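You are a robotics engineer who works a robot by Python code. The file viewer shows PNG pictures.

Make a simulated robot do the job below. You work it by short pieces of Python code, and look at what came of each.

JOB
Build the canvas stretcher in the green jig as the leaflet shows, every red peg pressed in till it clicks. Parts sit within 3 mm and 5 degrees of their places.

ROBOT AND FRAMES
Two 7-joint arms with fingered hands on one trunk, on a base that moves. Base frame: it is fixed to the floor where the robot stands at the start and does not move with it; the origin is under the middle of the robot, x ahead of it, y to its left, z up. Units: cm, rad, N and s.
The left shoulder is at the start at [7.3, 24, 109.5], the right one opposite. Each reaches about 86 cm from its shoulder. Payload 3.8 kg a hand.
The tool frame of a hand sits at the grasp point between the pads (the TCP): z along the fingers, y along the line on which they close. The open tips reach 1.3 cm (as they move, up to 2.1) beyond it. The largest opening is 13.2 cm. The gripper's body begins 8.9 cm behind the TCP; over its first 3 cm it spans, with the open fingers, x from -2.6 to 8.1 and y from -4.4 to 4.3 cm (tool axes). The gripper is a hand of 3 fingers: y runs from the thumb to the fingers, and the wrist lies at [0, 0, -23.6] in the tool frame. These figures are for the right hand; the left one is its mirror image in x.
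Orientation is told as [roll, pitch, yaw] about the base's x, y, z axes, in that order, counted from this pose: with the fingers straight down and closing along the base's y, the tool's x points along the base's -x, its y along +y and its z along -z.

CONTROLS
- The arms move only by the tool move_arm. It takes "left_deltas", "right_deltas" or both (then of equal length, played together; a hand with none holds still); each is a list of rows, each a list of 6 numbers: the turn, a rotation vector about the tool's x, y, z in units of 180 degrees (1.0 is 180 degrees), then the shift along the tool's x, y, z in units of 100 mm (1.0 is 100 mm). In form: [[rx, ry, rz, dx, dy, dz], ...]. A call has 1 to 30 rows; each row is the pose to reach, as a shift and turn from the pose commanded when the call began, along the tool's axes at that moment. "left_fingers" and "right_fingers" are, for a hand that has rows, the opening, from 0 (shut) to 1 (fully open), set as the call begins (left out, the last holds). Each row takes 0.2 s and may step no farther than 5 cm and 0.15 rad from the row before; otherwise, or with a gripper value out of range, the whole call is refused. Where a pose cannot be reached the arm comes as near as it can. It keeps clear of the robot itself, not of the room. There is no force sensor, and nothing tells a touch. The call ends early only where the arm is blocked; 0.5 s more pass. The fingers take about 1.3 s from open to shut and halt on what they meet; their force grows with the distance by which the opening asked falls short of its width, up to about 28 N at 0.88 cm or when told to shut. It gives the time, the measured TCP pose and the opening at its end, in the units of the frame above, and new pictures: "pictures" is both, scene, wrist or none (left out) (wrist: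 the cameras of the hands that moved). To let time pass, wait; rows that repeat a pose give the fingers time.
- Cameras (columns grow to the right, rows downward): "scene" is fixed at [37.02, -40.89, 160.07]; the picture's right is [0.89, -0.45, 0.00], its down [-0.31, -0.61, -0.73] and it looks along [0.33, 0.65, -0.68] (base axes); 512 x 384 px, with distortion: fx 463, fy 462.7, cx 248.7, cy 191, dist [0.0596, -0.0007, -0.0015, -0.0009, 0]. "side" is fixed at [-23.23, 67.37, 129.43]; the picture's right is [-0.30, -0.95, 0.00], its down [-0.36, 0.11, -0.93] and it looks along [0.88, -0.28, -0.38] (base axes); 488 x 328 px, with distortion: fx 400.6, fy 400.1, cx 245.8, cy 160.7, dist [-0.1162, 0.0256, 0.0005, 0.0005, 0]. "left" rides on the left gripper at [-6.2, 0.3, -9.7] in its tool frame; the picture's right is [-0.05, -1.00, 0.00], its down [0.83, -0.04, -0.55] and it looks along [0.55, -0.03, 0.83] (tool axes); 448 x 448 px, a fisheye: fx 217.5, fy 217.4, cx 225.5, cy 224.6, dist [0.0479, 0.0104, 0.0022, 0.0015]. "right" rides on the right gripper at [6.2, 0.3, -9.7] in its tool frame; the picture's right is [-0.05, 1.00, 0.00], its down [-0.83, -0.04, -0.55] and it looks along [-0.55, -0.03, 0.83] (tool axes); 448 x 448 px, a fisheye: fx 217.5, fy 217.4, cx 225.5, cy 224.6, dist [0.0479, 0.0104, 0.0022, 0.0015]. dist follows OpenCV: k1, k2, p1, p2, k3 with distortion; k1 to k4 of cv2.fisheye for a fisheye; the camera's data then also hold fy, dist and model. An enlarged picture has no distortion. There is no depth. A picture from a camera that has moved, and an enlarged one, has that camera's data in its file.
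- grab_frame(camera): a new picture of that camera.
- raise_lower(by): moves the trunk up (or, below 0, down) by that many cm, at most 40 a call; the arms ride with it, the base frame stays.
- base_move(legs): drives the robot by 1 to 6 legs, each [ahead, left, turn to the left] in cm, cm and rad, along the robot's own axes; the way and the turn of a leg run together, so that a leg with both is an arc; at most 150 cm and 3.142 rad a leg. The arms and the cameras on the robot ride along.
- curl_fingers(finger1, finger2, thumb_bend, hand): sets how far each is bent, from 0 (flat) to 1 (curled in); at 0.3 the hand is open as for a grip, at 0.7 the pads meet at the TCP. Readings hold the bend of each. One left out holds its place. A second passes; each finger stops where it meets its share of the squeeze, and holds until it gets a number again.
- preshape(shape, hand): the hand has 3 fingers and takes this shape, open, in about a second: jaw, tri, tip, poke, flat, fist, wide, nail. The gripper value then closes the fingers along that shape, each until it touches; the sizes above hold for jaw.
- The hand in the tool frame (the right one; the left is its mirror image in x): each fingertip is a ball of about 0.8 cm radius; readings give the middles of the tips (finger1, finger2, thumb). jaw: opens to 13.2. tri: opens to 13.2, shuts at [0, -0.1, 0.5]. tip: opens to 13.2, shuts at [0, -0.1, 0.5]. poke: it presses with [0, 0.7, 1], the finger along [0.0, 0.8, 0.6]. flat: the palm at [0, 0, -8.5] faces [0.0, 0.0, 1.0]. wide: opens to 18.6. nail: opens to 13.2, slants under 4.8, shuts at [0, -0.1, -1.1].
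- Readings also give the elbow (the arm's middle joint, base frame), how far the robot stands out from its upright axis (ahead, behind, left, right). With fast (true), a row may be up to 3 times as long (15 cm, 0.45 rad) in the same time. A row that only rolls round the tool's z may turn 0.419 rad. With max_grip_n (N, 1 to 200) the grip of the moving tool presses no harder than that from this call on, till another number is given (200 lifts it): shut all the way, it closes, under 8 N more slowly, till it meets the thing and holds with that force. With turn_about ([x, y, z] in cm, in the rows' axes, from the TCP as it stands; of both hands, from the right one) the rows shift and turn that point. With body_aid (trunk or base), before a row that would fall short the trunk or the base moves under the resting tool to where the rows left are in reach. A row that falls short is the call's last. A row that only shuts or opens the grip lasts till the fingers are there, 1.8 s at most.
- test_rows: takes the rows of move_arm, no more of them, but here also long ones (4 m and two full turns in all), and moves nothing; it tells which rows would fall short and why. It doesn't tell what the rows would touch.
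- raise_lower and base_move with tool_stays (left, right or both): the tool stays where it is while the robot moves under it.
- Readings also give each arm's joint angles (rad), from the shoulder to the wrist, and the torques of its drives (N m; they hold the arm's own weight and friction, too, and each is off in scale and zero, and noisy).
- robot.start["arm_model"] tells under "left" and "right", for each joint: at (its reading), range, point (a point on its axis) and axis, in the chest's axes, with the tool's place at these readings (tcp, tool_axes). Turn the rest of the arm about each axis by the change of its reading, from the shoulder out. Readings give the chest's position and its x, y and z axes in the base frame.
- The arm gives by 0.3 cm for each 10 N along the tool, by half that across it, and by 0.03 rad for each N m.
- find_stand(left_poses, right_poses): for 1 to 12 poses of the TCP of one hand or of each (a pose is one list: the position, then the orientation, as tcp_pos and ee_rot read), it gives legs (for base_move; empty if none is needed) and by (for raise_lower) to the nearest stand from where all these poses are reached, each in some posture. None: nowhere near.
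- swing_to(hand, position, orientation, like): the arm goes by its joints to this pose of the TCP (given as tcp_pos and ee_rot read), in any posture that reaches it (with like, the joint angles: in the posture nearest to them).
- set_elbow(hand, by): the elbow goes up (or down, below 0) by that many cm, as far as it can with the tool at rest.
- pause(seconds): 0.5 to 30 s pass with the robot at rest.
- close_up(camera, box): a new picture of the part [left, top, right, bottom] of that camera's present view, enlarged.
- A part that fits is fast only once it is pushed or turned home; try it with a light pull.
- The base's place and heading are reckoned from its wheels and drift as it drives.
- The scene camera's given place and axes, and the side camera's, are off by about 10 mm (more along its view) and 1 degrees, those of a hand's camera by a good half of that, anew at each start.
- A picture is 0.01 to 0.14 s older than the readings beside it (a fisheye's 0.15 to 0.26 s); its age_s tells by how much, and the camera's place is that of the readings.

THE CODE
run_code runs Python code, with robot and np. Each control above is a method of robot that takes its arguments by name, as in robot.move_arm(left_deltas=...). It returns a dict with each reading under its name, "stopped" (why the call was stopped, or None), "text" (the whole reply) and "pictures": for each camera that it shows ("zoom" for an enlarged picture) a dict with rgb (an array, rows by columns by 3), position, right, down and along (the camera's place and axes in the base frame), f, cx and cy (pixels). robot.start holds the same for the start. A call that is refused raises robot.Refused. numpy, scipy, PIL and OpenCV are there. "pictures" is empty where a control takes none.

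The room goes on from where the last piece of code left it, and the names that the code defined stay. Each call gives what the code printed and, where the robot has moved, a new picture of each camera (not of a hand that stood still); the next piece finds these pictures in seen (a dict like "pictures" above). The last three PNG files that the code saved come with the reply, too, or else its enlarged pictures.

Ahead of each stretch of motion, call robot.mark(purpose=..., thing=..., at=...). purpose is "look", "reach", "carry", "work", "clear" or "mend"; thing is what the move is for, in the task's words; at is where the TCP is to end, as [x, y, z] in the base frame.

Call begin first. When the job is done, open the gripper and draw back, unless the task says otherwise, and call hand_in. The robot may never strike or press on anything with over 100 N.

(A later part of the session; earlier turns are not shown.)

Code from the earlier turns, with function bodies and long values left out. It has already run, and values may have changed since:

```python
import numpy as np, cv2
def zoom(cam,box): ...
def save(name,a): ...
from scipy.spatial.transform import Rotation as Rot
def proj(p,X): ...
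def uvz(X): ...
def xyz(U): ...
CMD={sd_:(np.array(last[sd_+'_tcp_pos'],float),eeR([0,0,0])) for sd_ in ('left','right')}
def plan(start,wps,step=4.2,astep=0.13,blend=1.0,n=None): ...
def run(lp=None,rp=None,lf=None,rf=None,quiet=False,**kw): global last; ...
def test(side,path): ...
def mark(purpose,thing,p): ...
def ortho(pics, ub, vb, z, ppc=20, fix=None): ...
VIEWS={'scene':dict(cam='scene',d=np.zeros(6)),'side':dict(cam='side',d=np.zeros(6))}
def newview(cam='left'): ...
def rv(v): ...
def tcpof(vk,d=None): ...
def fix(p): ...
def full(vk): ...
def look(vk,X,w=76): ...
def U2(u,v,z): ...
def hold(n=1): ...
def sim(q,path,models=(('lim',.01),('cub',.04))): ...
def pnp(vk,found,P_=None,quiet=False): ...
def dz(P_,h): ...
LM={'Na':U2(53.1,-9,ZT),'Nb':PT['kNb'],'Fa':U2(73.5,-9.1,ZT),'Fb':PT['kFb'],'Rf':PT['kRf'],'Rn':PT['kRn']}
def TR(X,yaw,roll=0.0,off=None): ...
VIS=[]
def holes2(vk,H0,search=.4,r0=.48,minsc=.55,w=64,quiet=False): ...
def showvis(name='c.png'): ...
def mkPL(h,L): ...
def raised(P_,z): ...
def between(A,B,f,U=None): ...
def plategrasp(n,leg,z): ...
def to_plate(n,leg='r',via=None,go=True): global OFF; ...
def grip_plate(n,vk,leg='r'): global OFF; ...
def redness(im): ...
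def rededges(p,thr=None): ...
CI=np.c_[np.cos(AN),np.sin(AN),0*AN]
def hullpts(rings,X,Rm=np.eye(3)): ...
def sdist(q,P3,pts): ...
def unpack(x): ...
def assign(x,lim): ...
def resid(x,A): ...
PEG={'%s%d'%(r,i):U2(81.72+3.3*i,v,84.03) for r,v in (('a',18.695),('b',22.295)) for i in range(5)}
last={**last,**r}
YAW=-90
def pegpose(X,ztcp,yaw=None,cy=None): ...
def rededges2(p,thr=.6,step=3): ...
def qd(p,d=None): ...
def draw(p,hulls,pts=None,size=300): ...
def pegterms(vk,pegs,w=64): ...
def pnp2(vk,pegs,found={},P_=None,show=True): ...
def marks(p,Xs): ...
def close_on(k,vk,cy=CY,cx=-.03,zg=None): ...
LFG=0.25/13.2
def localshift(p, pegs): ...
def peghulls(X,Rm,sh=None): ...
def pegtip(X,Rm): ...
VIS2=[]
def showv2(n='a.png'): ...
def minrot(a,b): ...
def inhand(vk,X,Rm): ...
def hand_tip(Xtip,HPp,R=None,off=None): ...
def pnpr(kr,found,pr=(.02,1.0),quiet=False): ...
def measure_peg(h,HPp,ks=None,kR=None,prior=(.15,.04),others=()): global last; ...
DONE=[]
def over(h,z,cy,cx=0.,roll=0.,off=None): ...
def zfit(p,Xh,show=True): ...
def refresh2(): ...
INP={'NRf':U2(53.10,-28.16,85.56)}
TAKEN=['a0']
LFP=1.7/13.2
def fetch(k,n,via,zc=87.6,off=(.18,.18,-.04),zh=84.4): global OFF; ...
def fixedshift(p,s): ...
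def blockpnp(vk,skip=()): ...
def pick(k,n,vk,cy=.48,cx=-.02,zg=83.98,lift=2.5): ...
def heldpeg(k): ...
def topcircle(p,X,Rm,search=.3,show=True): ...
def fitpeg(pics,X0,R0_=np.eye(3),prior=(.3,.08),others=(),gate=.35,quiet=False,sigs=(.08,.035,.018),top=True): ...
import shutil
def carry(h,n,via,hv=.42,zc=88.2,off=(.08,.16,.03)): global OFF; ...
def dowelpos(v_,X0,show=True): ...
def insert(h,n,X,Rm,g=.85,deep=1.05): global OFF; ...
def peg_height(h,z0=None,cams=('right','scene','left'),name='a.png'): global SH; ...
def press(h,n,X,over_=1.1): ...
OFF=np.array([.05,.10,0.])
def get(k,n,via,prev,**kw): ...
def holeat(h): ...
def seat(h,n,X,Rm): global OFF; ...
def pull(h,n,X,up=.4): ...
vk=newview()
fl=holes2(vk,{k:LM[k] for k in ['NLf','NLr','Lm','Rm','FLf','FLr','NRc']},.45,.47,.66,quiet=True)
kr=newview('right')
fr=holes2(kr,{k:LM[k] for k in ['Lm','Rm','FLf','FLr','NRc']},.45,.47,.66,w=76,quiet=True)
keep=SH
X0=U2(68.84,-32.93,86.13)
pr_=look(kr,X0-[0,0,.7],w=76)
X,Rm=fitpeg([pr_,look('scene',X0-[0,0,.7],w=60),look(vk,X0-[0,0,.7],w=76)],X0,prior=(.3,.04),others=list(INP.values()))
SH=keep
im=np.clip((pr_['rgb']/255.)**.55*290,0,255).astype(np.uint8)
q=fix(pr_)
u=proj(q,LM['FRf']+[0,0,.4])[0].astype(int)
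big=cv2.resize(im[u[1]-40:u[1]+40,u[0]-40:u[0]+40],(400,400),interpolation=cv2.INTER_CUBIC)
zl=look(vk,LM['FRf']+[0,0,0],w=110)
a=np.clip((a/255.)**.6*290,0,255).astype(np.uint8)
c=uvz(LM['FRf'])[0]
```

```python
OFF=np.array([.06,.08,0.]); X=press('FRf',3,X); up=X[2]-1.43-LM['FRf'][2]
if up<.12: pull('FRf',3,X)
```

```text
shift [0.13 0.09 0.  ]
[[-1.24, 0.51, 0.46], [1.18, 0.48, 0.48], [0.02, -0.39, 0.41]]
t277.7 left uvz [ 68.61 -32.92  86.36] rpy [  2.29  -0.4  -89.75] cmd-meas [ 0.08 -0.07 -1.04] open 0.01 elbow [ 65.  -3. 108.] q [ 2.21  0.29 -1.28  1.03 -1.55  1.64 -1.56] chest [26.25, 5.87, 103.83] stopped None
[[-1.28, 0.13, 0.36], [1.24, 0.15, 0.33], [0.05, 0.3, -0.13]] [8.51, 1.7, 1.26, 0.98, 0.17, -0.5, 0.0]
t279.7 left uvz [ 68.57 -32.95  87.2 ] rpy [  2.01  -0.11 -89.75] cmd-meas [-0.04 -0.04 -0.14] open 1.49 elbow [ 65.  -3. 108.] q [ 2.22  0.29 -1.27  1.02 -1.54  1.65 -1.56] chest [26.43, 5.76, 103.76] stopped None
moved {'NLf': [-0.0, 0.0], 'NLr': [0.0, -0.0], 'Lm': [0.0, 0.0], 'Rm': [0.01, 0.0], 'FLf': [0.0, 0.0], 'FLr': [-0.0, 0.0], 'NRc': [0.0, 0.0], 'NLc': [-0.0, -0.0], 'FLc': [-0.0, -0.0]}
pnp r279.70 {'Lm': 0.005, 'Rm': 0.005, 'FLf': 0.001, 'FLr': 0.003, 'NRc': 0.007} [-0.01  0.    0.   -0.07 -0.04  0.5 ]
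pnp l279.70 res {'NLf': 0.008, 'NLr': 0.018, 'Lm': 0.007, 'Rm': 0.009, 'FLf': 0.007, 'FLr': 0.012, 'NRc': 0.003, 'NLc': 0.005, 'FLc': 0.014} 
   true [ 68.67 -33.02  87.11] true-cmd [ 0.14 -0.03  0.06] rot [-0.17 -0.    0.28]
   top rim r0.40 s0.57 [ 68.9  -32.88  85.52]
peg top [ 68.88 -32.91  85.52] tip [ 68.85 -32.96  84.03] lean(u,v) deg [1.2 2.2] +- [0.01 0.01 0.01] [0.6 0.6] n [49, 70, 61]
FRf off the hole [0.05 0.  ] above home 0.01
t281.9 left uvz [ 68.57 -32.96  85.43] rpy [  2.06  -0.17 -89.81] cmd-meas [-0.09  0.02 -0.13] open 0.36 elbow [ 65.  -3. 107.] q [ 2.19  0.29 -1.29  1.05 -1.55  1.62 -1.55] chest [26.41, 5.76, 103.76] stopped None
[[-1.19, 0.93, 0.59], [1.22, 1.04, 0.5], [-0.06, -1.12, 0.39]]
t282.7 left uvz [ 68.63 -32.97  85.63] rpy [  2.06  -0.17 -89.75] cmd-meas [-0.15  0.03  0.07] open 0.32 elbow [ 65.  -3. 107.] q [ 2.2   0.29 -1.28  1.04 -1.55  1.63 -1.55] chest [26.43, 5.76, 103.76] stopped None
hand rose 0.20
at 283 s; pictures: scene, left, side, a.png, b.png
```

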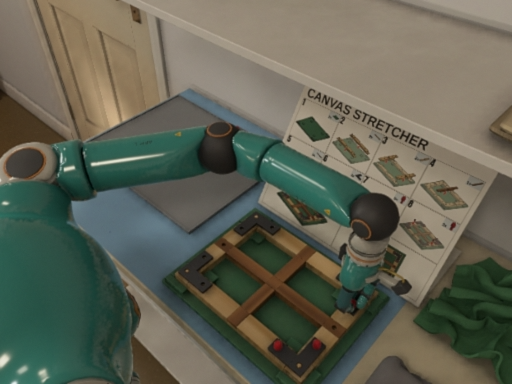

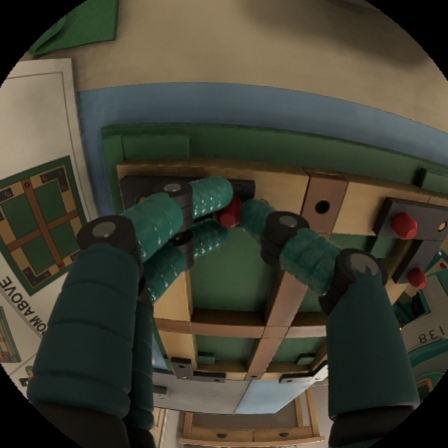

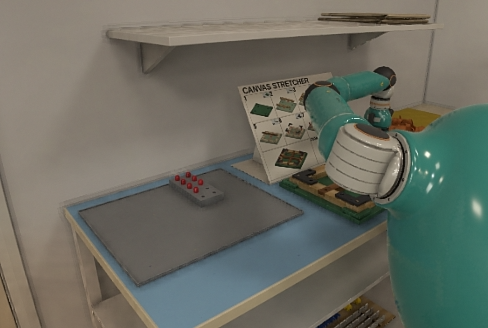

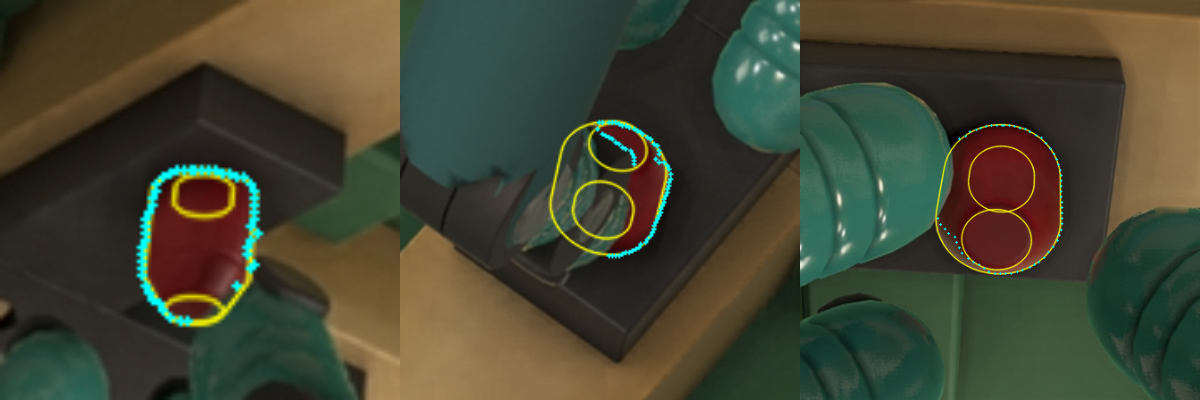

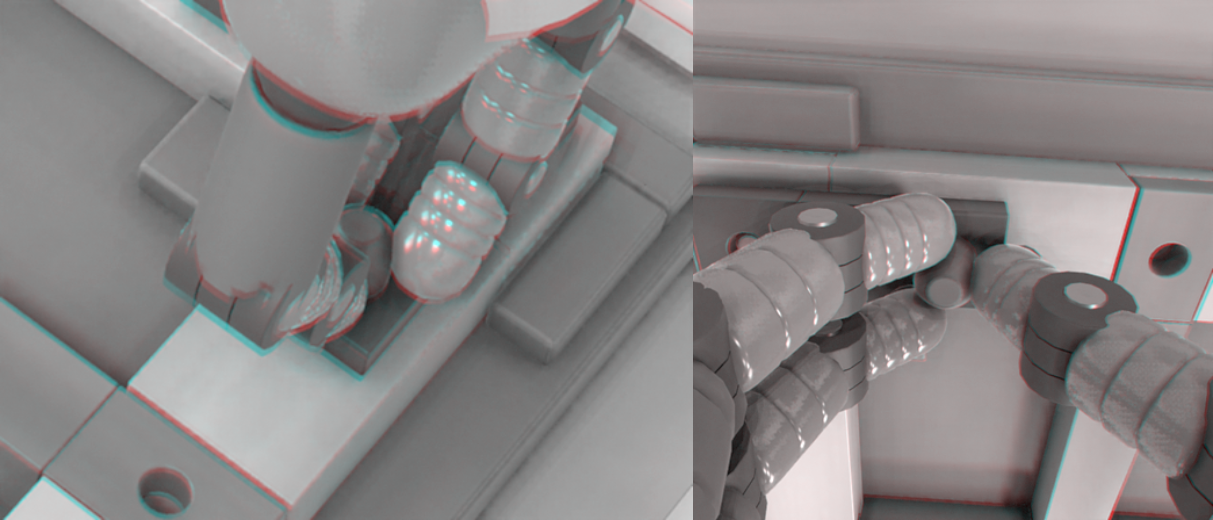

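```python
insert.__defaults__=(.85,1.15)
HPp=get('b1',4,[(70,-12),(77,11)],'FRf',off=(.12,.22,-.1))
carry('FRr',4,[(78,12),(73,-10)],off=(.06,.12,.05))
X,Rm,HPp=measure_peg('FRr',HPp,others=list(INP.values()))
```

```text
cub min dist 11.1 at row 14/20 elbow [ 61.  40. 111.] end elbow [ 60.  40. 111.] q [ 1.76  1.77 -1.27  1.73 -1.39  1.43 -2.38]
every row is in reach
left 20
t288.6 left uvz [84.6  22.14 84.43] rpy [  2.35  -0.06 -89.81] cmd-meas [-0.   -0.07  0.06] open 1.66 elbow [ 60.  40. 110.] q [ 1.74  1.77 -1.24  1.73 -1.39  1.44 -2.38] chest [26.5, 5.75, 103.62] stopped None
moved {'NLf': [-0.0, -0.0], 'NLr': [-0.0, -0.0], 'Lm': [-0.0, -0.0], 'Rm': [0.02, 0.0], 'FLf': [-0.0, -0.01], 'FLr': [-0.01, -0.0], 'FRr': [0.05, 0.01], 'NRc': [0.02, 0.0], 'FRc': [0.05, 0.01], 'NLc': [-0.0, -0.0], 'FLc': [-0.0, -0.0]}
pnp r288.60 {'Lm': 0.004, 'Rm': 0.006, 'FLf': 0.012, 'FLr': 0.002, 'FRr': 0.017, 'NRc': 0.004, 'FRc': 0.007} [-0.01 -0.    0.   -0.06  0.01  0.46]
peg top [ 68.88 -32.95  85.53] tip [ 68.88 -32.94  84.04] lean(u,v) deg [ 0.2 -0.3] +- [0.02 0.02 0.02] [0.8 0.8] n [59, 109]
FRf off the hole [ 0.04 -0.04] above home 0.03
pnp l288.60 {'a2': (189, 0.012), 'a3': (168, 0.008), 'a4': (119, 0.008), 'b1': (194, 0.008), 'b2': (43, 0.236), 'b3': (112, 0.011), 'b4': (119, 0.008)} 
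   true [84.7  22.2  84.35] true-cmd [ 0.1   0.13 -0.14] rot [-0.16 -0.04  0.13] +- [0.   0.01 0.01]
peg in tool [0.09 0.3  0.33]
  shift [-0.07  0.11 -0.37]
t290.9 left uvz [84.59 22.18 84.08] rpy [  2.35  -0.06 -89.81] cmd-meas [-0.05 -0.02  0.04] open 0.38 elbow [ 60.  40. 110.] q [ 1.74  1.77 -1.24  1.73 -1.39  1.43 -2.38] chest [26.5, 5.75, 103.62] stopped None
[[-1.22, 0.89, 0.5], [1.24, 0.96, 0.56], [0.01, -1.08, 0.46]]
t292.1 left uvz [84.66 22.32 86.67] rpy [  2.52  -0.06 -89.81] cmd-meas [-0.12 -0.16 -0.05] open 0.38 elbow [ 60.  41. 111.] q [ 1.77  1.78 -1.21  1.72 -1.38  1.5  -2.39] chest [26.5, 5.75, 103.62] stopped None
[[-1.22, 0.89, 0.5], [1.2, 0.95, 0.55], [0.01, -1.08, 0.46]]
pnp l292.10 {'a2': (159, 0.012), 'a3': (153, 0.008), 'a4': (131, 0.006), 'b2': (83, 0.011), 'b3': (142, 0.007), 'b4': (126, 0.006)} 
   true [84.67 22.34 86.28] true-cmd [ 0.13  0.18 -0.34] rot [-0.06 -0.11  0.13] +- [0.01 0.01 0.01]
   top rim r0.37 s0.58 [84.95 22.34 86.35]
peg top [84.96 22.21 86.56] tip [85.09 22.31 83.68] lean(u,v) deg [-2.7 -1.8] +- [0.01 0.01 0.01] [0.4 0.4] n [34, 47, 48]
in hand [-0.13  0.3  -0.27] [-0.03  0.3   2.61]
   cub min dist 10.3 at row 8/18 elbow [ 71.  23. 109.] end elbow [ 68.   2. 109.] q [ 2.2   0.49 -1.32  1.15 -1.45  1.6  -1.63]
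every row is in reach
left 18 [ 73.2  -28.17  87.06]
t295.7 left uvz [ 73.07 -28.13  87.04] rpy [  0.    -2.23 -90.16] cmd-meas [ 0.13 -0.05  0.02] open 0.38 elbow [ 69.   2. 108.] q [ 2.15  0.48 -1.24  1.16 -1.52  1.64 -1.63] chest [26.29, 5.73, 103.76] stopped None
[[-1.22, 0.89, 0.5], [1.2, 0.95, 0.55], [0.01, -1.08, 0.46]]
pnp l295.70 res {'Lm': 0.01, 'Rm': 0.012, 'FLf': 0.016, 'FLr': 0.005, 'FRc': 0.023, 'FLc': 0.011} 
   true [ 73.19 -28.01  87.  ] true-cmd [-0.01  0.16 -0.05] rot [-0.14  0.08 -0.1 ]
pnp r295.70 {'Lm': 0.003, 'Rm': 0.004, 'FLf': 0.014, 'FLr': 0.01, 'NRc': 0.005, 'FRc': 0.008} [-0.01  0.    0.   -0.07 -0.03  0.48]
   top rim r0.39 s0.57 [ 73.53 -28.16  87.27]
peg top [ 73.52 -27.98  86.95] tip [ 73.43 -28.25  84.09] lean(u,v) deg [1.7 5.4] +- [0.01 0.02 0.02] [0.4 0.5] n [39, 38, 64]
tip-hole [-0.13 -0.08  0.01] above home 1.48 in hand [0.04 0.33 0.05] [-0.13  0.25  2.92]
at 296 s; pictures: scene, left, side, c.png, b.png, a.png
```

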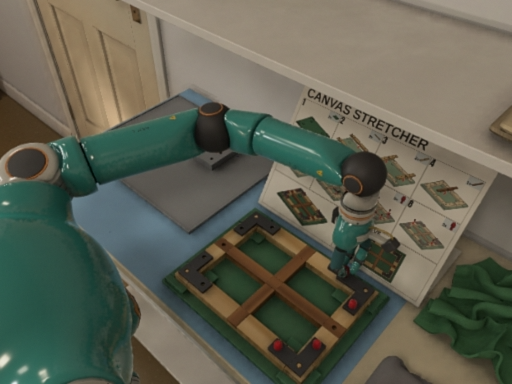

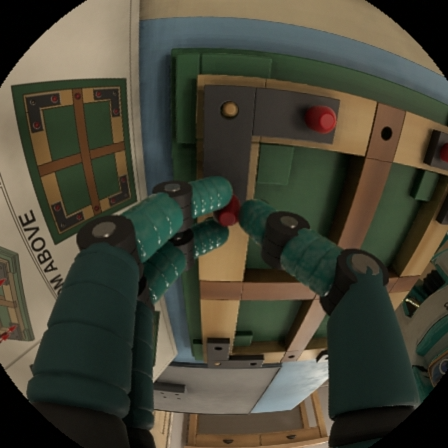

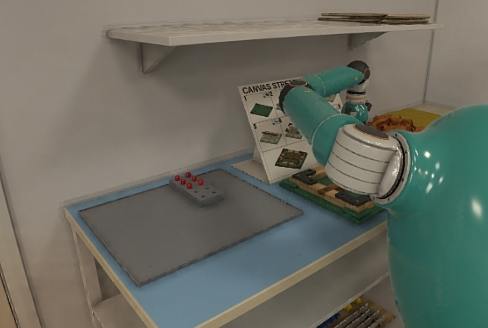

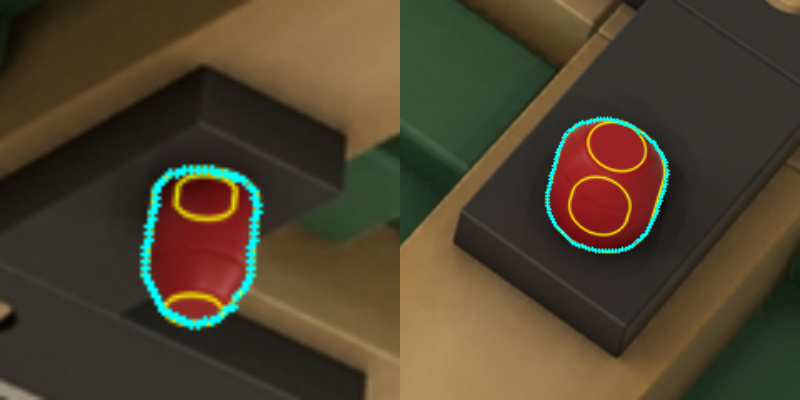

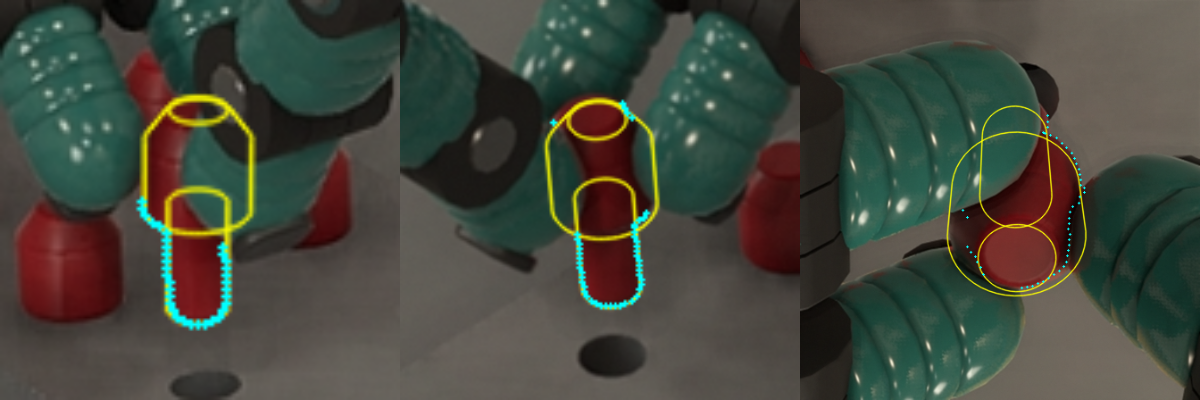

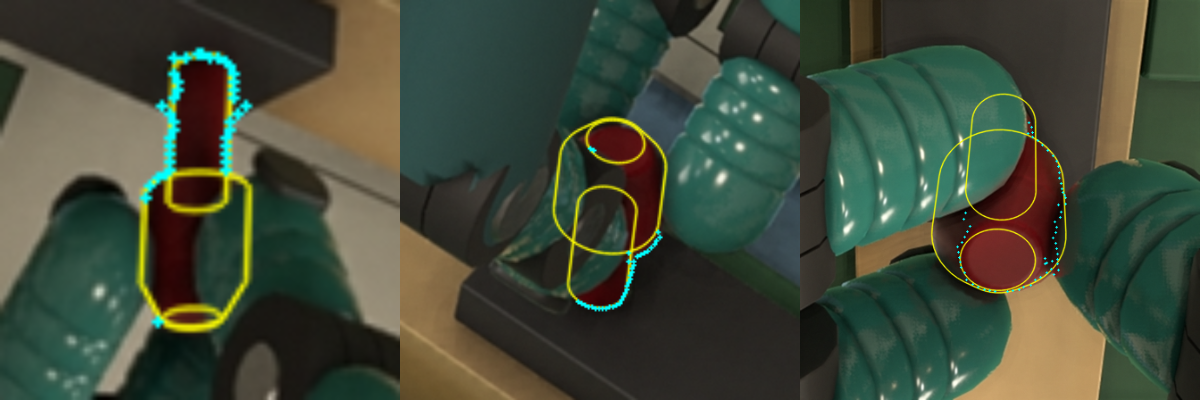

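```python
def insert(h,n,X,Rm,g=.9,deep=1.15):
    global OFF
    tip=pegtip(X,Rm); d=holeat(h)-tip; hv=-d[2]; d[2]=0; d*=g; p,R=CMD['left']; vk=newview(); off=tcpof(vk)[0]-p
    Q=rv(.8*Rot.from_matrix(minrot(Rm[:,2],np.array([0,0,1.]))).as_rotvec()); c=tip-off
    A_=(c+Q@(p-c)+d,Q@R); tot=hv+deep+max(.2-off[2],0); print('  correct',uvz(d)[0],'down %.2f'%tot)
    mark('work','red peg %d into its hole'%n,dz(A_,-tot)); h0=hv-.25
    hs=[h0*.6 if h0>0 else h0,h0]+list(np.linspace(h0,tot,6)[1:])
    run([dz(A_,-x) for x in hs]); print(last['left_fingertips'])
    OFF=uvz(off)[0]; OFF[2]=.0; S_=CMD['left']; zt=LM[h][2]+1.41+.55
    U_=TR(np.r_[holeat(h)[:2],zt+1.5],YAW,2.0); U_=(U_[0]-U_[1]@[0,.05,0],U_[1])
    mark('work','red peg %d (press home)'%n,dz(U_,-1.1))
    run([dz(S_,.2),dz(S_,1.1),raised(between(S_,U_,.85),U_[0][2]-.05),U_],lf=LFP)
    return peg_height(h,.58)
def seat(h,n,X,Rm):
    global OFF,XL
    XL=X=insert(h,n,X,Rm); shutil.copy('a.png','c.png'); up=X[2]-1.43-LM[h][2]
    if up>.64 or np.linalg.norm((X-holeat(h))[:2])>.25: raise RuntimeError('not in')
    OFF=np.array([.08,.04,0.]); XL=X=press(h,n,X); up=X[2]-1.43-LM[h][2]
    if up>.12: raise RuntimeError('not home')
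    return X
X=seat('FRr',4,X,Rm); pull('FRr',4,X,up=.45)
```

```text
correct [0.11 0.07 0.  ] down 1.41
t297.4 left uvz [ 73.12 -28.36  85.97] rpy [  1.6    2.12 -90.21] cmd-meas [ 0.13  0.04 -0.32] open 0.42 elbow [ 68.   0. 107.] q [ 2.17  0.41 -1.29  1.07 -1.54  1.67 -1.65] chest [26.33, 5.8, 103.73] stopped None
[[-1.22, 0.89, 0.5], [1.2, 0.95, 0.55], [0.0, -1.0, 0.35]]
t298.6 left uvz [ 73.62 -28.18  87.56] rpy [  1.89   0.   -90.04] cmd-meas [-0.1  -0.14 -0.02] open 1.64 elbow [ 68.   1. 108.] q [ 2.18  0.45 -1.26  1.1  -1.54  1.67 -1.64] chest [26.42, 5.75, 103.79] stopped None
moved {'NLf': [0.0, 0.0], 'NLr': [0.0, 0.0], 'Lm': [0.0, -0.0], 'Rm': [-0.0, -0.0], 'FLf': [0.01, 0.0], 'FLr': [0.02, 0.0], 'NRc': [-0.0, 0.0], 'FRc': [-0.01, -0.05], 'NLc': [-0.0, -0.0], 'FLc': [0.01, 0.01]}
pnp r298.60 {'Lm': 0.002, 'Rm': 0.002, 'FLf': 0.005, 'FLr': 0.004, 'NRc': 0.004, 'FRc': 0.003} [-0.01  0.    0.   -0.07  0.02  0.47]
pnp l298.60 res {'NLf': 0.017, 'Lm': 0.006, 'Rm': 0.004, 'FLf': 0.008, 'FLr': 0.006, 'FRc': 0.005, 'FLc': 0.015} 
   true [ 73.69 -28.26  87.53] true-cmd [ 0.16  0.07 -0.01] rot [-0.08  0.11 -0.04]
   top rim r0.39 s0.58 [ 73.52 -28.22  86.07]
peg top [ 73.54 -28.25  86.11] tip [ 73.59 -28.28  84.07] lean(u,v) deg [-1.4  0.8] +- [0.01 0.01 0.01] [0.6 0.6] n [48, 45, 75]
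FRr off the hole [-0.02 -0.08] above home 0.60
  shift [-0.09  0.04  0.  ]
[[-1.17, 0.17, 0.34], [1.13, 0.19, 0.32], [-0.08, 0.01, 0.15]]
t301.5 left uvz [ 73.09 -28.1   86.32] rpy [  2.18  -0.34 -90.04] cmd-meas [ 0.19 -0.19 -1.  ] open 0.01 elbow [ 68.   1. 107.] q [ 2.16  0.45 -1.27  1.15 -1.55  1.64 -1.62] chest [26.21, 5.78, 103.92] stopped None
[[-1.18, 0.18, 0.23], [1.22, 0.11, 0.33], [-0.06, 0.32, -0.11]] [7.95, 2.21, 0.93, 0.78, 0.04, -0.57, 0.0]
t303.5 left uvz [ 73.28 -28.13  87.22] rpy [  2.06  -0.11 -90.1 ] cmd-meas [-0.05 -0.08 -0.16] open 1.67 elbow [ 68.   2. 108.] q [ 2.17  0.46 -1.26  1.14 -1.54  1.66 -1.62] chest [26.27, 5.83, 103.91] stopped None
moved {'NLf': [-0.0, 0.0], 'NLr': [0.0, 0.0], 'Lm': [-0.0, 0.0], 'Rm': [-0.0, -0.0], 'FLf': [0.0, -0.0], 'FLr': [0.0, -0.01], 'NRc': [-0.0, -0.0], 'FRc': [-0.01, 0.01], 'NLc': [0.0, 0.0], 'FLc': [0.0, -0.0]}
pnp r303.50 {'Lm': 0.004, 'Rm': 0.004, 'FLf': 0.002, 'FLr': 0.002, 'NRc': 0.005, 'FRc': 0.006} [-0.01  0.    0.   -0.17 -0.    0.54]
pnp l303.50 res {'NLf': 0.013, 'Lm': 0.004, 'Rm': 0.005, 'FLf': 0.003, 'FLr': 0.004, 'FRc': 0.011, 'FLc': 0.013} 
   true [ 73.31 -28.07  87.17] true-cmd [0.08 0.14 0.11] rot [-0.17  0.01  0.01]
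   top rim r0.38 s0.57 [ 73.58 -28.15  85.52]
peg top [ 73.57 -28.17  85.5 ] tip [ 73.55 -28.21  84.01] lean(u,v) deg [0.8 1.8] +- [0.01 0.01 0.01] [0.6 0.6] n [51, 51, 67]
FRr off the hole [0.01 0.  ] above home -0.01
t305.7 left uvz [ 73.05 -28.25  85.46] rpy [  2.12  -0.06 -90.21] cmd-meas [ 0.15 -0.03 -0.18] open 0.61 elbow [ 68.   1. 107.] q [ 2.15  0.45 -1.28  1.15 -1.56  1.63 -1.61] chest [26.27, 5.83, 103.91] stopped None
[[-1.18, 0.89, 0.5], [1.2, 1.0, 0.44], [-0.01, -1.09, 0.38]]
t306.4 left uvz [ 73.15 -28.18  85.73] rpy [  1.95  -0.11 -90.21] cmd-meas [ 0.05 -0.11 -0.  ] open 0.54 elbow [ 68.   2. 107.] q [ 2.15  0.45 -1.28  1.15 -1.55  1.64 -1.62] chest [26.28, 5.83, 103.91] stopped None
hand rose 0.27
at 307 s; pictures: scene, left, side, c.png, a.png, b.png
```

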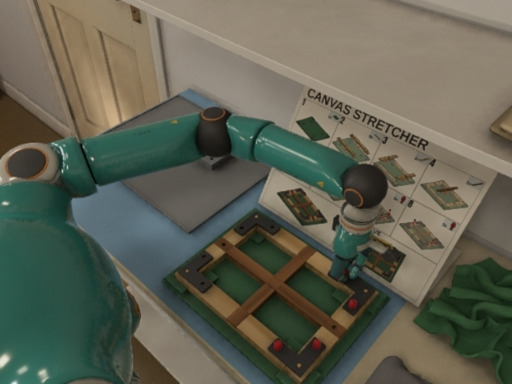

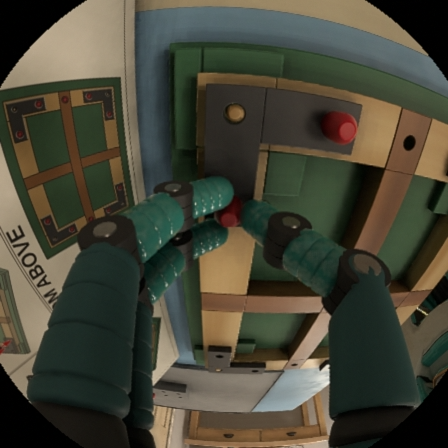

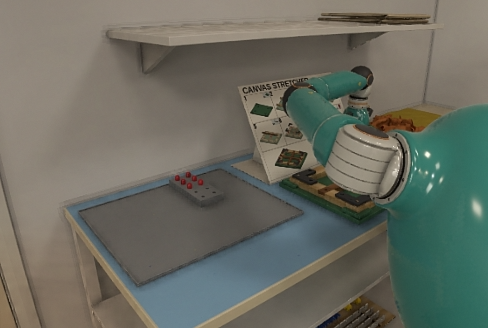

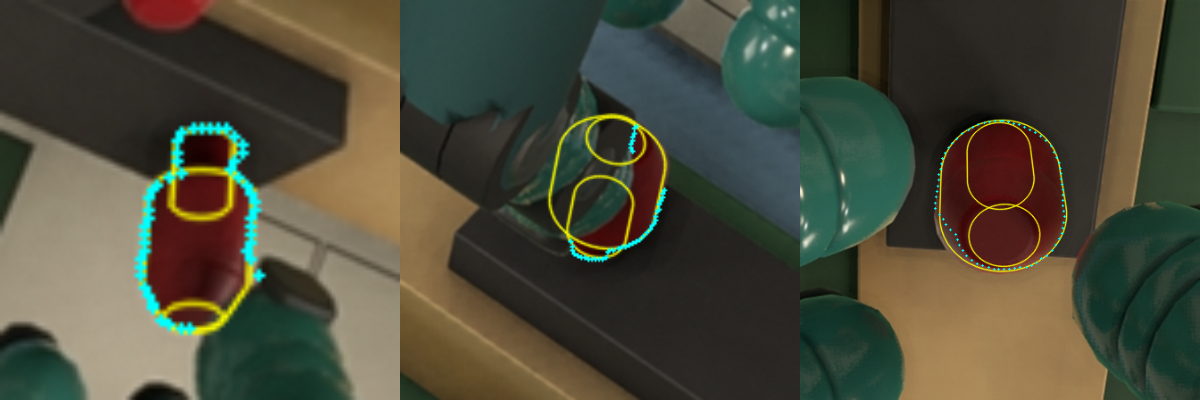

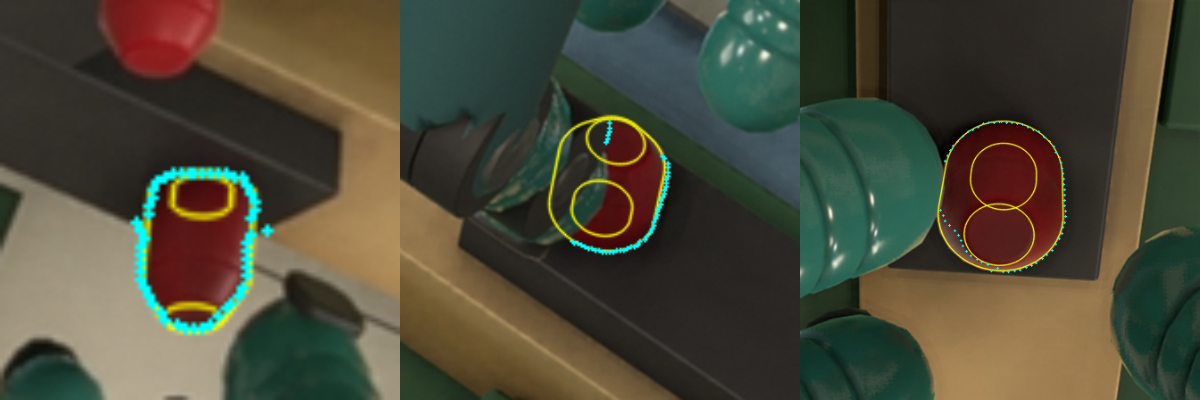

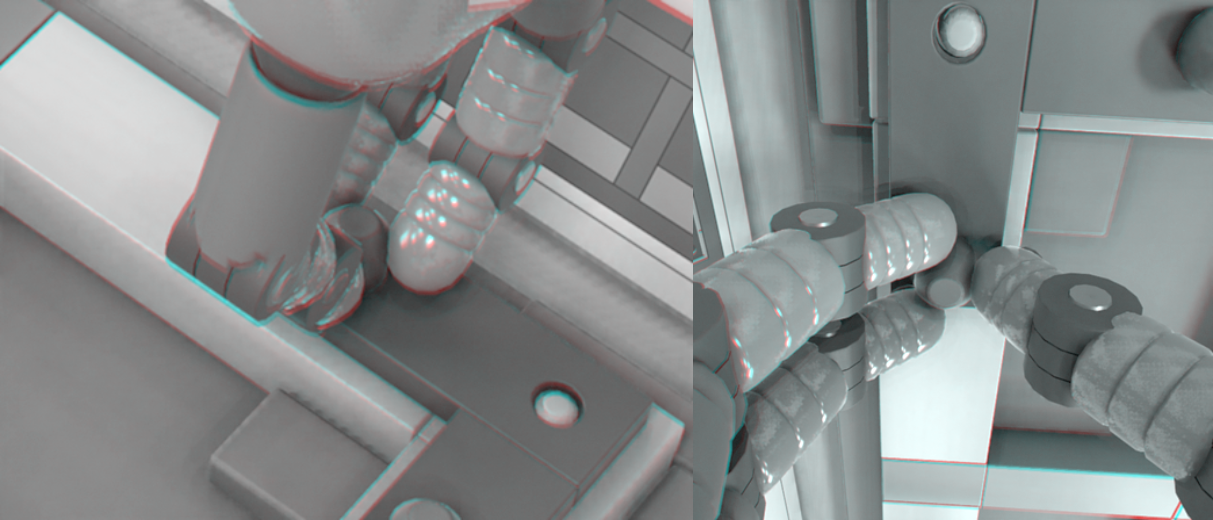

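```python
HPN=(np.array([0,.35,.02]),minrot(np.array([0,0,-1.]),np.array([.05,.07,-2.89])/np.linalg.norm([.05,.07,2.89]))@np.diag([1,-1,-1.])); print(pegtip(*HPN))
def pickcarry(k,n,vk,h,via,cy=.39,cx=-.02,zg=83.98,hv=.5,zc=88.2,off=(.05,.14,0.),lift=2.2):
    global OFF
    t,T=tcpof(vk); want=np.r_[PEG[k][:2],zg]-(CMD['left'][1]@[cx,cy,0])*[1,1,0]; d=want-t; print('  shift',uvz(d)[0])
    d[:2]*=.8; Gp=(CMD['left'][0]+d,CMD['left'][1])
    OFF=np.array(off); H=hand_tip(holeat(h)+[0,0,hv],HPN,R=Gp[1]); U_=dz(Gp,lift); ztop=max(H[0][2]+.5,zc-.2)
    wp=[between(U_,H,(i+1)/(len(via)+1),(x[0],x[1],x[2] if len(x)>2 else zc)) for i,x in enumerate(via)]+[raised(H,ztop),H]
    path=[dz(Gp,x) for x in (.35,.95,1.6,lift)]+plan(U_,wp,blend=1.1,step=4.0)+[H]*2
    sim(last['left_joint angles'],path,models=(('cub',.04),)); tt=test('left',path); print(tt.strip()[:200],len(path),uvz(H[0])[0])
    if 'every row' not in tt: raise RuntimeError('reach')
    run([between(CMD['left'],Gp,.8),Gp],quiet=True)
    run(hold(4),lf=LFG,max_grip_n=6); print(last['left_fingertips'])
    if not .3<last['left_opening']<.8: raise RuntimeError('grip')
    mark('carry','red peg %d'%n,dz(H,-1.0-hv)); run(path); print(last['left_fingertips']); TAKEN.append(k)
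    return measure_peg(h,HPN,prior=(.2,.06),others=list(INP.values()))
def get(k,n,via,prev,**kw):
    fetch(k,n,via,**kw)
    INP[prev]=peg_height(prev,.03,cams=('right','scene'),name='c.png')
    vk=newview(); VIS.clear(); blockpnp(vk); t,T=tcpof(vk); e=T.T@(PEG[k]-t); print('peg in tool',e)
    if abs(e[0])>.3 or abs(e[1]-.3)>.3 or abs(e[2]-.37)>.3: raise RuntimeError('off')
    return vk
vk=get('a2',5,[(73,-10),(79,10)],'FRr',off=(.12,.18,-.12))
X,Rm,HPp=pickcarry('a2',5,vk,'FLf',[(77.5,6)])
```

```text
[-0.05  0.28  2.9 ]
   cub min dist 10.9 at row 3/19 elbow [ 70.   7. 109.] end elbow [ 64.  37. 109.] q [ 1.8   1.61 -1.27  1.59 -1.43  1.48 -2.37]
every row is in reach
left 19
t312.3 left uvz [87.94 18.58 84.44] rpy [  2.35   0.11 -90.16] cmd-meas [-0.04 -0.06  0.07] open 1.68 elbow [ 64.  37. 109.] q [ 1.75  1.61 -1.2   1.58 -1.44  1.5  -2.37] chest [26.34, 5.8, 103.95] stopped None
moved {'NLf': [0.01, -0.01], 'NLr': [-0.0, -0.0], 'Lm': [0.01, -0.02], 'Rm': [0.04, -0.02], 'FLf': [0.01, -0.02], 'FLr': [0.02, -0.02], 'NRc': [0.01, -0.0], 'FRc': [-0.0, -0.02], 'NLc': [0.01, -0.0], 'FLc': [0.02, -0.02]}
pnp r312.30 {'Lm': 0.005, 'Rm': 0.004, 'FLf': 0.005, 'FLr': 0.002, 'NRc': 0.004, 'FRc': 0.006} [-0.01  0.    0.   -0.15  0.01  0.53]
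peg top [ 73.58 -28.22  85.49] tip [ 73.56 -28.22  84.  ] lean(u,v) deg [0.6 0. ] +- [0.02 0.02 0.02] [0.9 0.9] n [51, 81]
FRr off the hole [ 0.01 -0.05] above home -0.02
pnp l312.30 {'a2': (205, 0.005), 'a4': (103, 0.008), 'b2': (171, 0.008), 'b3': (27, 0.029)} 
   true [88.08 18.61 84.47] true-cmd [ 0.18  0.09 -0.04] rot [ 0.1   0.12 -0.05] +- [0.01 0.01 0.01]
peg in tool [0.08 0.23 0.45]
  shift [-0.15  0.11 -0.49]
   cub min dist 10.3 at row 8/16 elbow [ 67.  33. 110.] end elbow [ 71.  20. 109.] q [ 2.05  1.04 -1.25  1.83 -1.44  1.65 -1.52]
every row is in reach
left 16 [73.09 -9.38 87.47]
t314.5 left uvz [87.78 18.39 84.07] rpy [  2.46  -0.06 -90.21] cmd-meas [ 0.    0.21 -0.05] open 0.37 elbow [ 63.  37. 109.] q [ 1.74  1.61 -1.2   1.59 -1.44  1.49 -2.37] chest [26.35, 5.8, 103.95] stopped None
[[-1.16, 0.85, 0.5], [1.23, 1.08, 0.55], [-0.01, -1.04, 0.44]]
t317.8 left uvz [73.05 -9.11 87.47] rpy [  1.38   0.57 -90.21] cmd-meas [ 0.05 -0.27 -0.  ] open 0.4 elbow [ 71.  20. 108.] q [ 2.03  1.04 -1.21  1.84 -1.46  1.66 -1.52] chest [26.34, 5.76, 103.97] stopped None
[[-1.16, 0.85, 0.5], [1.23, 1.08, 0.55], [-0.01, -1.04, 0.44]]
pnp l317.80 res {'NLf': 0.008, 'Lm': 0.003, 'NLc': 0.005, 'FLc': 0.01} 
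   true [73.25 -9.17 87.49] true-cmd [0.15 0.21 0.03] rot [-0.26 -0.11 -0.07]
pnp r317.80 {'Lm': 0.002, 'Rm': 0.004, 'FLr': 0.004, 'NRc': 0.004, 'FRc': 0.004} [-0.01  0.    0.   -0.15 -0.01  0.5 ]
   top rim r0.38 s0.58 [73.45 -9.11 87.48]
peg top [73.46 -9.1  87.47] tip [73.65 -9.13 84.59] lean(u,v) deg [-3.9  0.6] +- [0.01 0.02 0.03] [0.5 0.6] n [24, 34, 58]
tip-hole [0.16 0.11 0.52] above home 1.99 in hand [0.07 0.21 0.04] [0.   0.33 2.91]
at 318 s; pictures: scene, left, side, c.png, a.png
```

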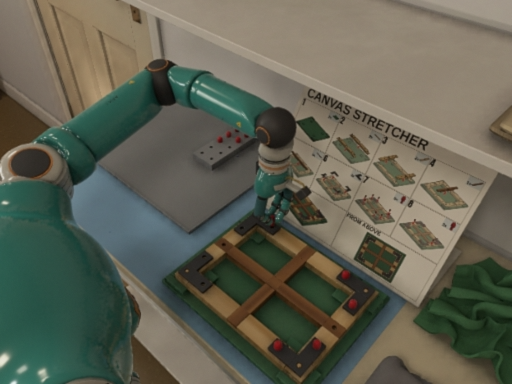

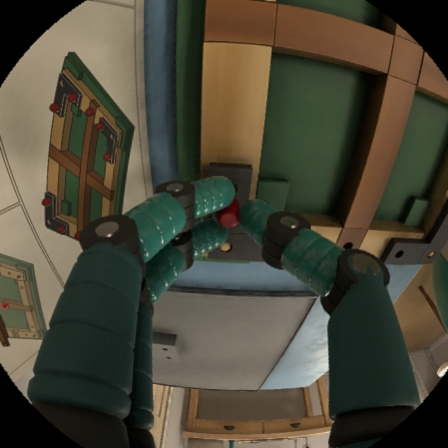

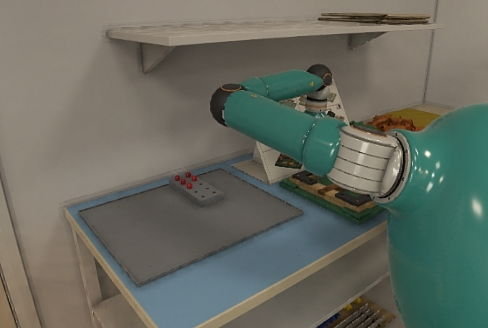

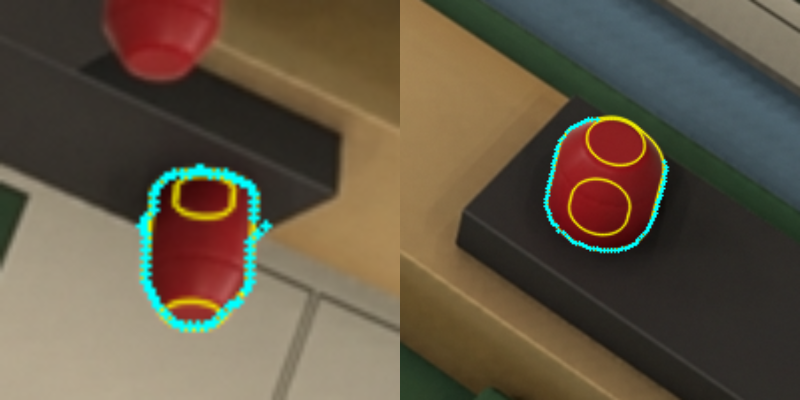

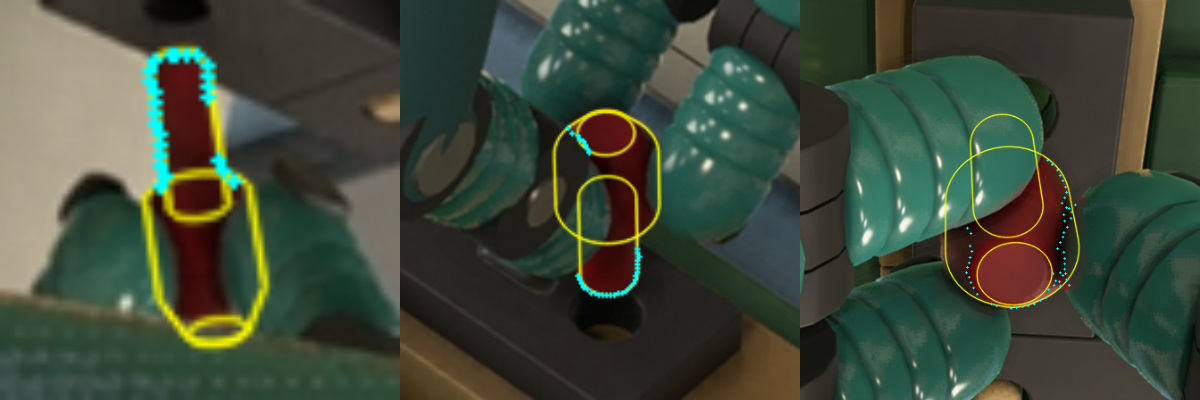

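```python
X=seat('FLf',5,X,Rm); pull('FLf',5,X,up=.45)
```

```text
correct [-0.14 -0.1   0.  ] down 1.84
t319.7 left uvz [73.14 -9.46 85.89] rpy [ -1.66   0.97 -90.1 ] cmd-meas [-0.03 -0.05 -0.24] open 0.44 elbow [ 71.  20. 107.] q [ 2.    1.02 -1.22  1.79 -1.44  1.66 -1.55] chest [26.3, 5.76, 103.98] stopped None
[[-1.16, 0.85, 0.5], [1.23, 1.08, 0.55], [-0.03, -1.01, 0.32]]
t320.9 left uvz [73.3  -9.6  87.61] rpy [  1.95  -0.11 -90.04] cmd-meas [-0.    0.15 -0.07] open 1.66 elbow [ 71.  20. 108.] q [ 2.02  1.04 -1.2   1.84 -1.47  1.66 -1.51] chest [26.35, 5.76, 103.97] stopped None
moved {'NLf': [0.0, 0.01], 'NLr': [0.0, 0.01], 'Lm': [-0.03, -0.0], 'Rm': [0.0, 0.0], 'FLr': [-0.1, -0.02], 'NRc': [-0.01, 0.0], 'FRc': [-0.01, -0.02], 'NLc': [-0.0, 0.01]}
pnp r320.90 {'Lm': 0.001, 'Rm': 0.002, 'FLr': 0.001, 'NRc': 0.005, 'FRc': 0.003} [-0.01  0.    0.   -0.16  0.02  0.51]
pnp l320.90 res {'NLf': 0.017, 'NLc': 0.01, 'FLc': 0.008} 
   true [73.46 -9.47 87.59] true-cmd [ 0.17 -0.02  0.05] rot [-0.08 -0.05  0.02]
   top rim r0.39 s0.58 [73.41 -9.3  86.07]
peg top [73.42 -9.27 86.03] tip [73.47 -9.25 83.99] lean(u,v) deg [-1.2 -0.6] +- [0.01 0.01 0.02] [0.7 0.7] n [41, 40, 74]
FLf off the hole [-0.07 -0.03] above home 0.52
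  shift [0.04 0.21 0.  ]
[[-1.19, 0.46, 0.58], [1.3, 0.51, 0.64], [0.01, -0.79, 0.54]]
t323.7 left uvz [73.   -9.14 86.43] rpy [  2.06  -0.34 -90.1 ] cmd-meas [ 0.18 -0.1  -1.11] open 0.0 elbow [ 71.  21. 108.] q [ 1.99  1.05 -1.2   1.86 -1.49  1.63 -1.51] chest [26.25, 5.89, 103.99] stopped None
[[-1.2, -0.03, 0.32], [1.14, 0.01, 0.28], [0.02, 0.22, -0.09]] [5.99, 2.55, 0.64, -0.15, -0.7, -0.62, 0.0]
t325.7 left uvz [73.06 -9.18 87.16] rpy [  1.95  -0.06 -89.98] cmd-meas [ 0.1 -0.1 -0.1] open 1.79 elbow [ 72.  21. 108.] q [ 2.    1.05 -1.2   1.85 -1.48  1.65 -1.51] chest [26.4, 5.77, 103.99] stopped None
moved {'NLf': [0.0, -0.0], 'NLr': [0.0, -0.0], 'Lm': [0.0, -0.0], 'Rm': [0.0, -0.0], 'FLr': [0.04, -0.01], 'NRc': [-0.0, -0.0], 'FRc': [0.0, -0.0], 'NLc': [0.0, -0.0]}
pnp r325.70 {'Lm': 0.001, 'Rm': 0.002, 'FLr': 0.001, 'NRc': 0.003} [-0.01  0.    0.   -0.01  0.03  0.56]
pnp l325.70 res {'NLf': 0.011, 'NLc': 0.009, 'FLc': 0.005} 
   true [73.3  -9.24 87.1 ] true-cmd [0.14 0.04 0.05] rot [-0.04 -0.02 -0.03]
   top rim r0.39 s0.57 [73.57 -9.27 85.52]
peg top [73.56 -9.23 85.46] tip [73.52 -9.22 83.97] lean(u,v) deg [ 1.5 -0.4] +- [0.01 0.01 0.01] [0.7 0.6] n [35, 45, 71]
FLf off the hole [0.06 0.01] above home -0.05
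t327.7 left uvz [73.14 -9.24 85.36] rpy [  1.95  -0.06 -89.98] cmd-meas [ 0.02 -0.06 -0.12] open 0.97 elbow [ 71.  20. 108.] q [ 2.02  1.05 -1.24  1.86 -1.49  1.61 -1.51] chest [26.4, 5.75, 103.43] stopped None
[[-1.22, 1.66, 0.59], [1.19, 1.56, 0.5], [0.0, -1.23, 0.42]]
t328.6 left uvz [73.14 -9.19 85.56] rpy [  1.95   0.06 -89.98] cmd-meas [ 0.02 -0.11  0.13] open 0.94 elbow [ 71.  21. 108.] q [ 2.02  1.05 -1.24  1.86 -1.48  1.62 -1.51] chest [26.41, 5.75, 103.43] stopped None
hand rose 0.20
at 329 s; pictures: scene, left, side, c.png, a.png, b.png
```

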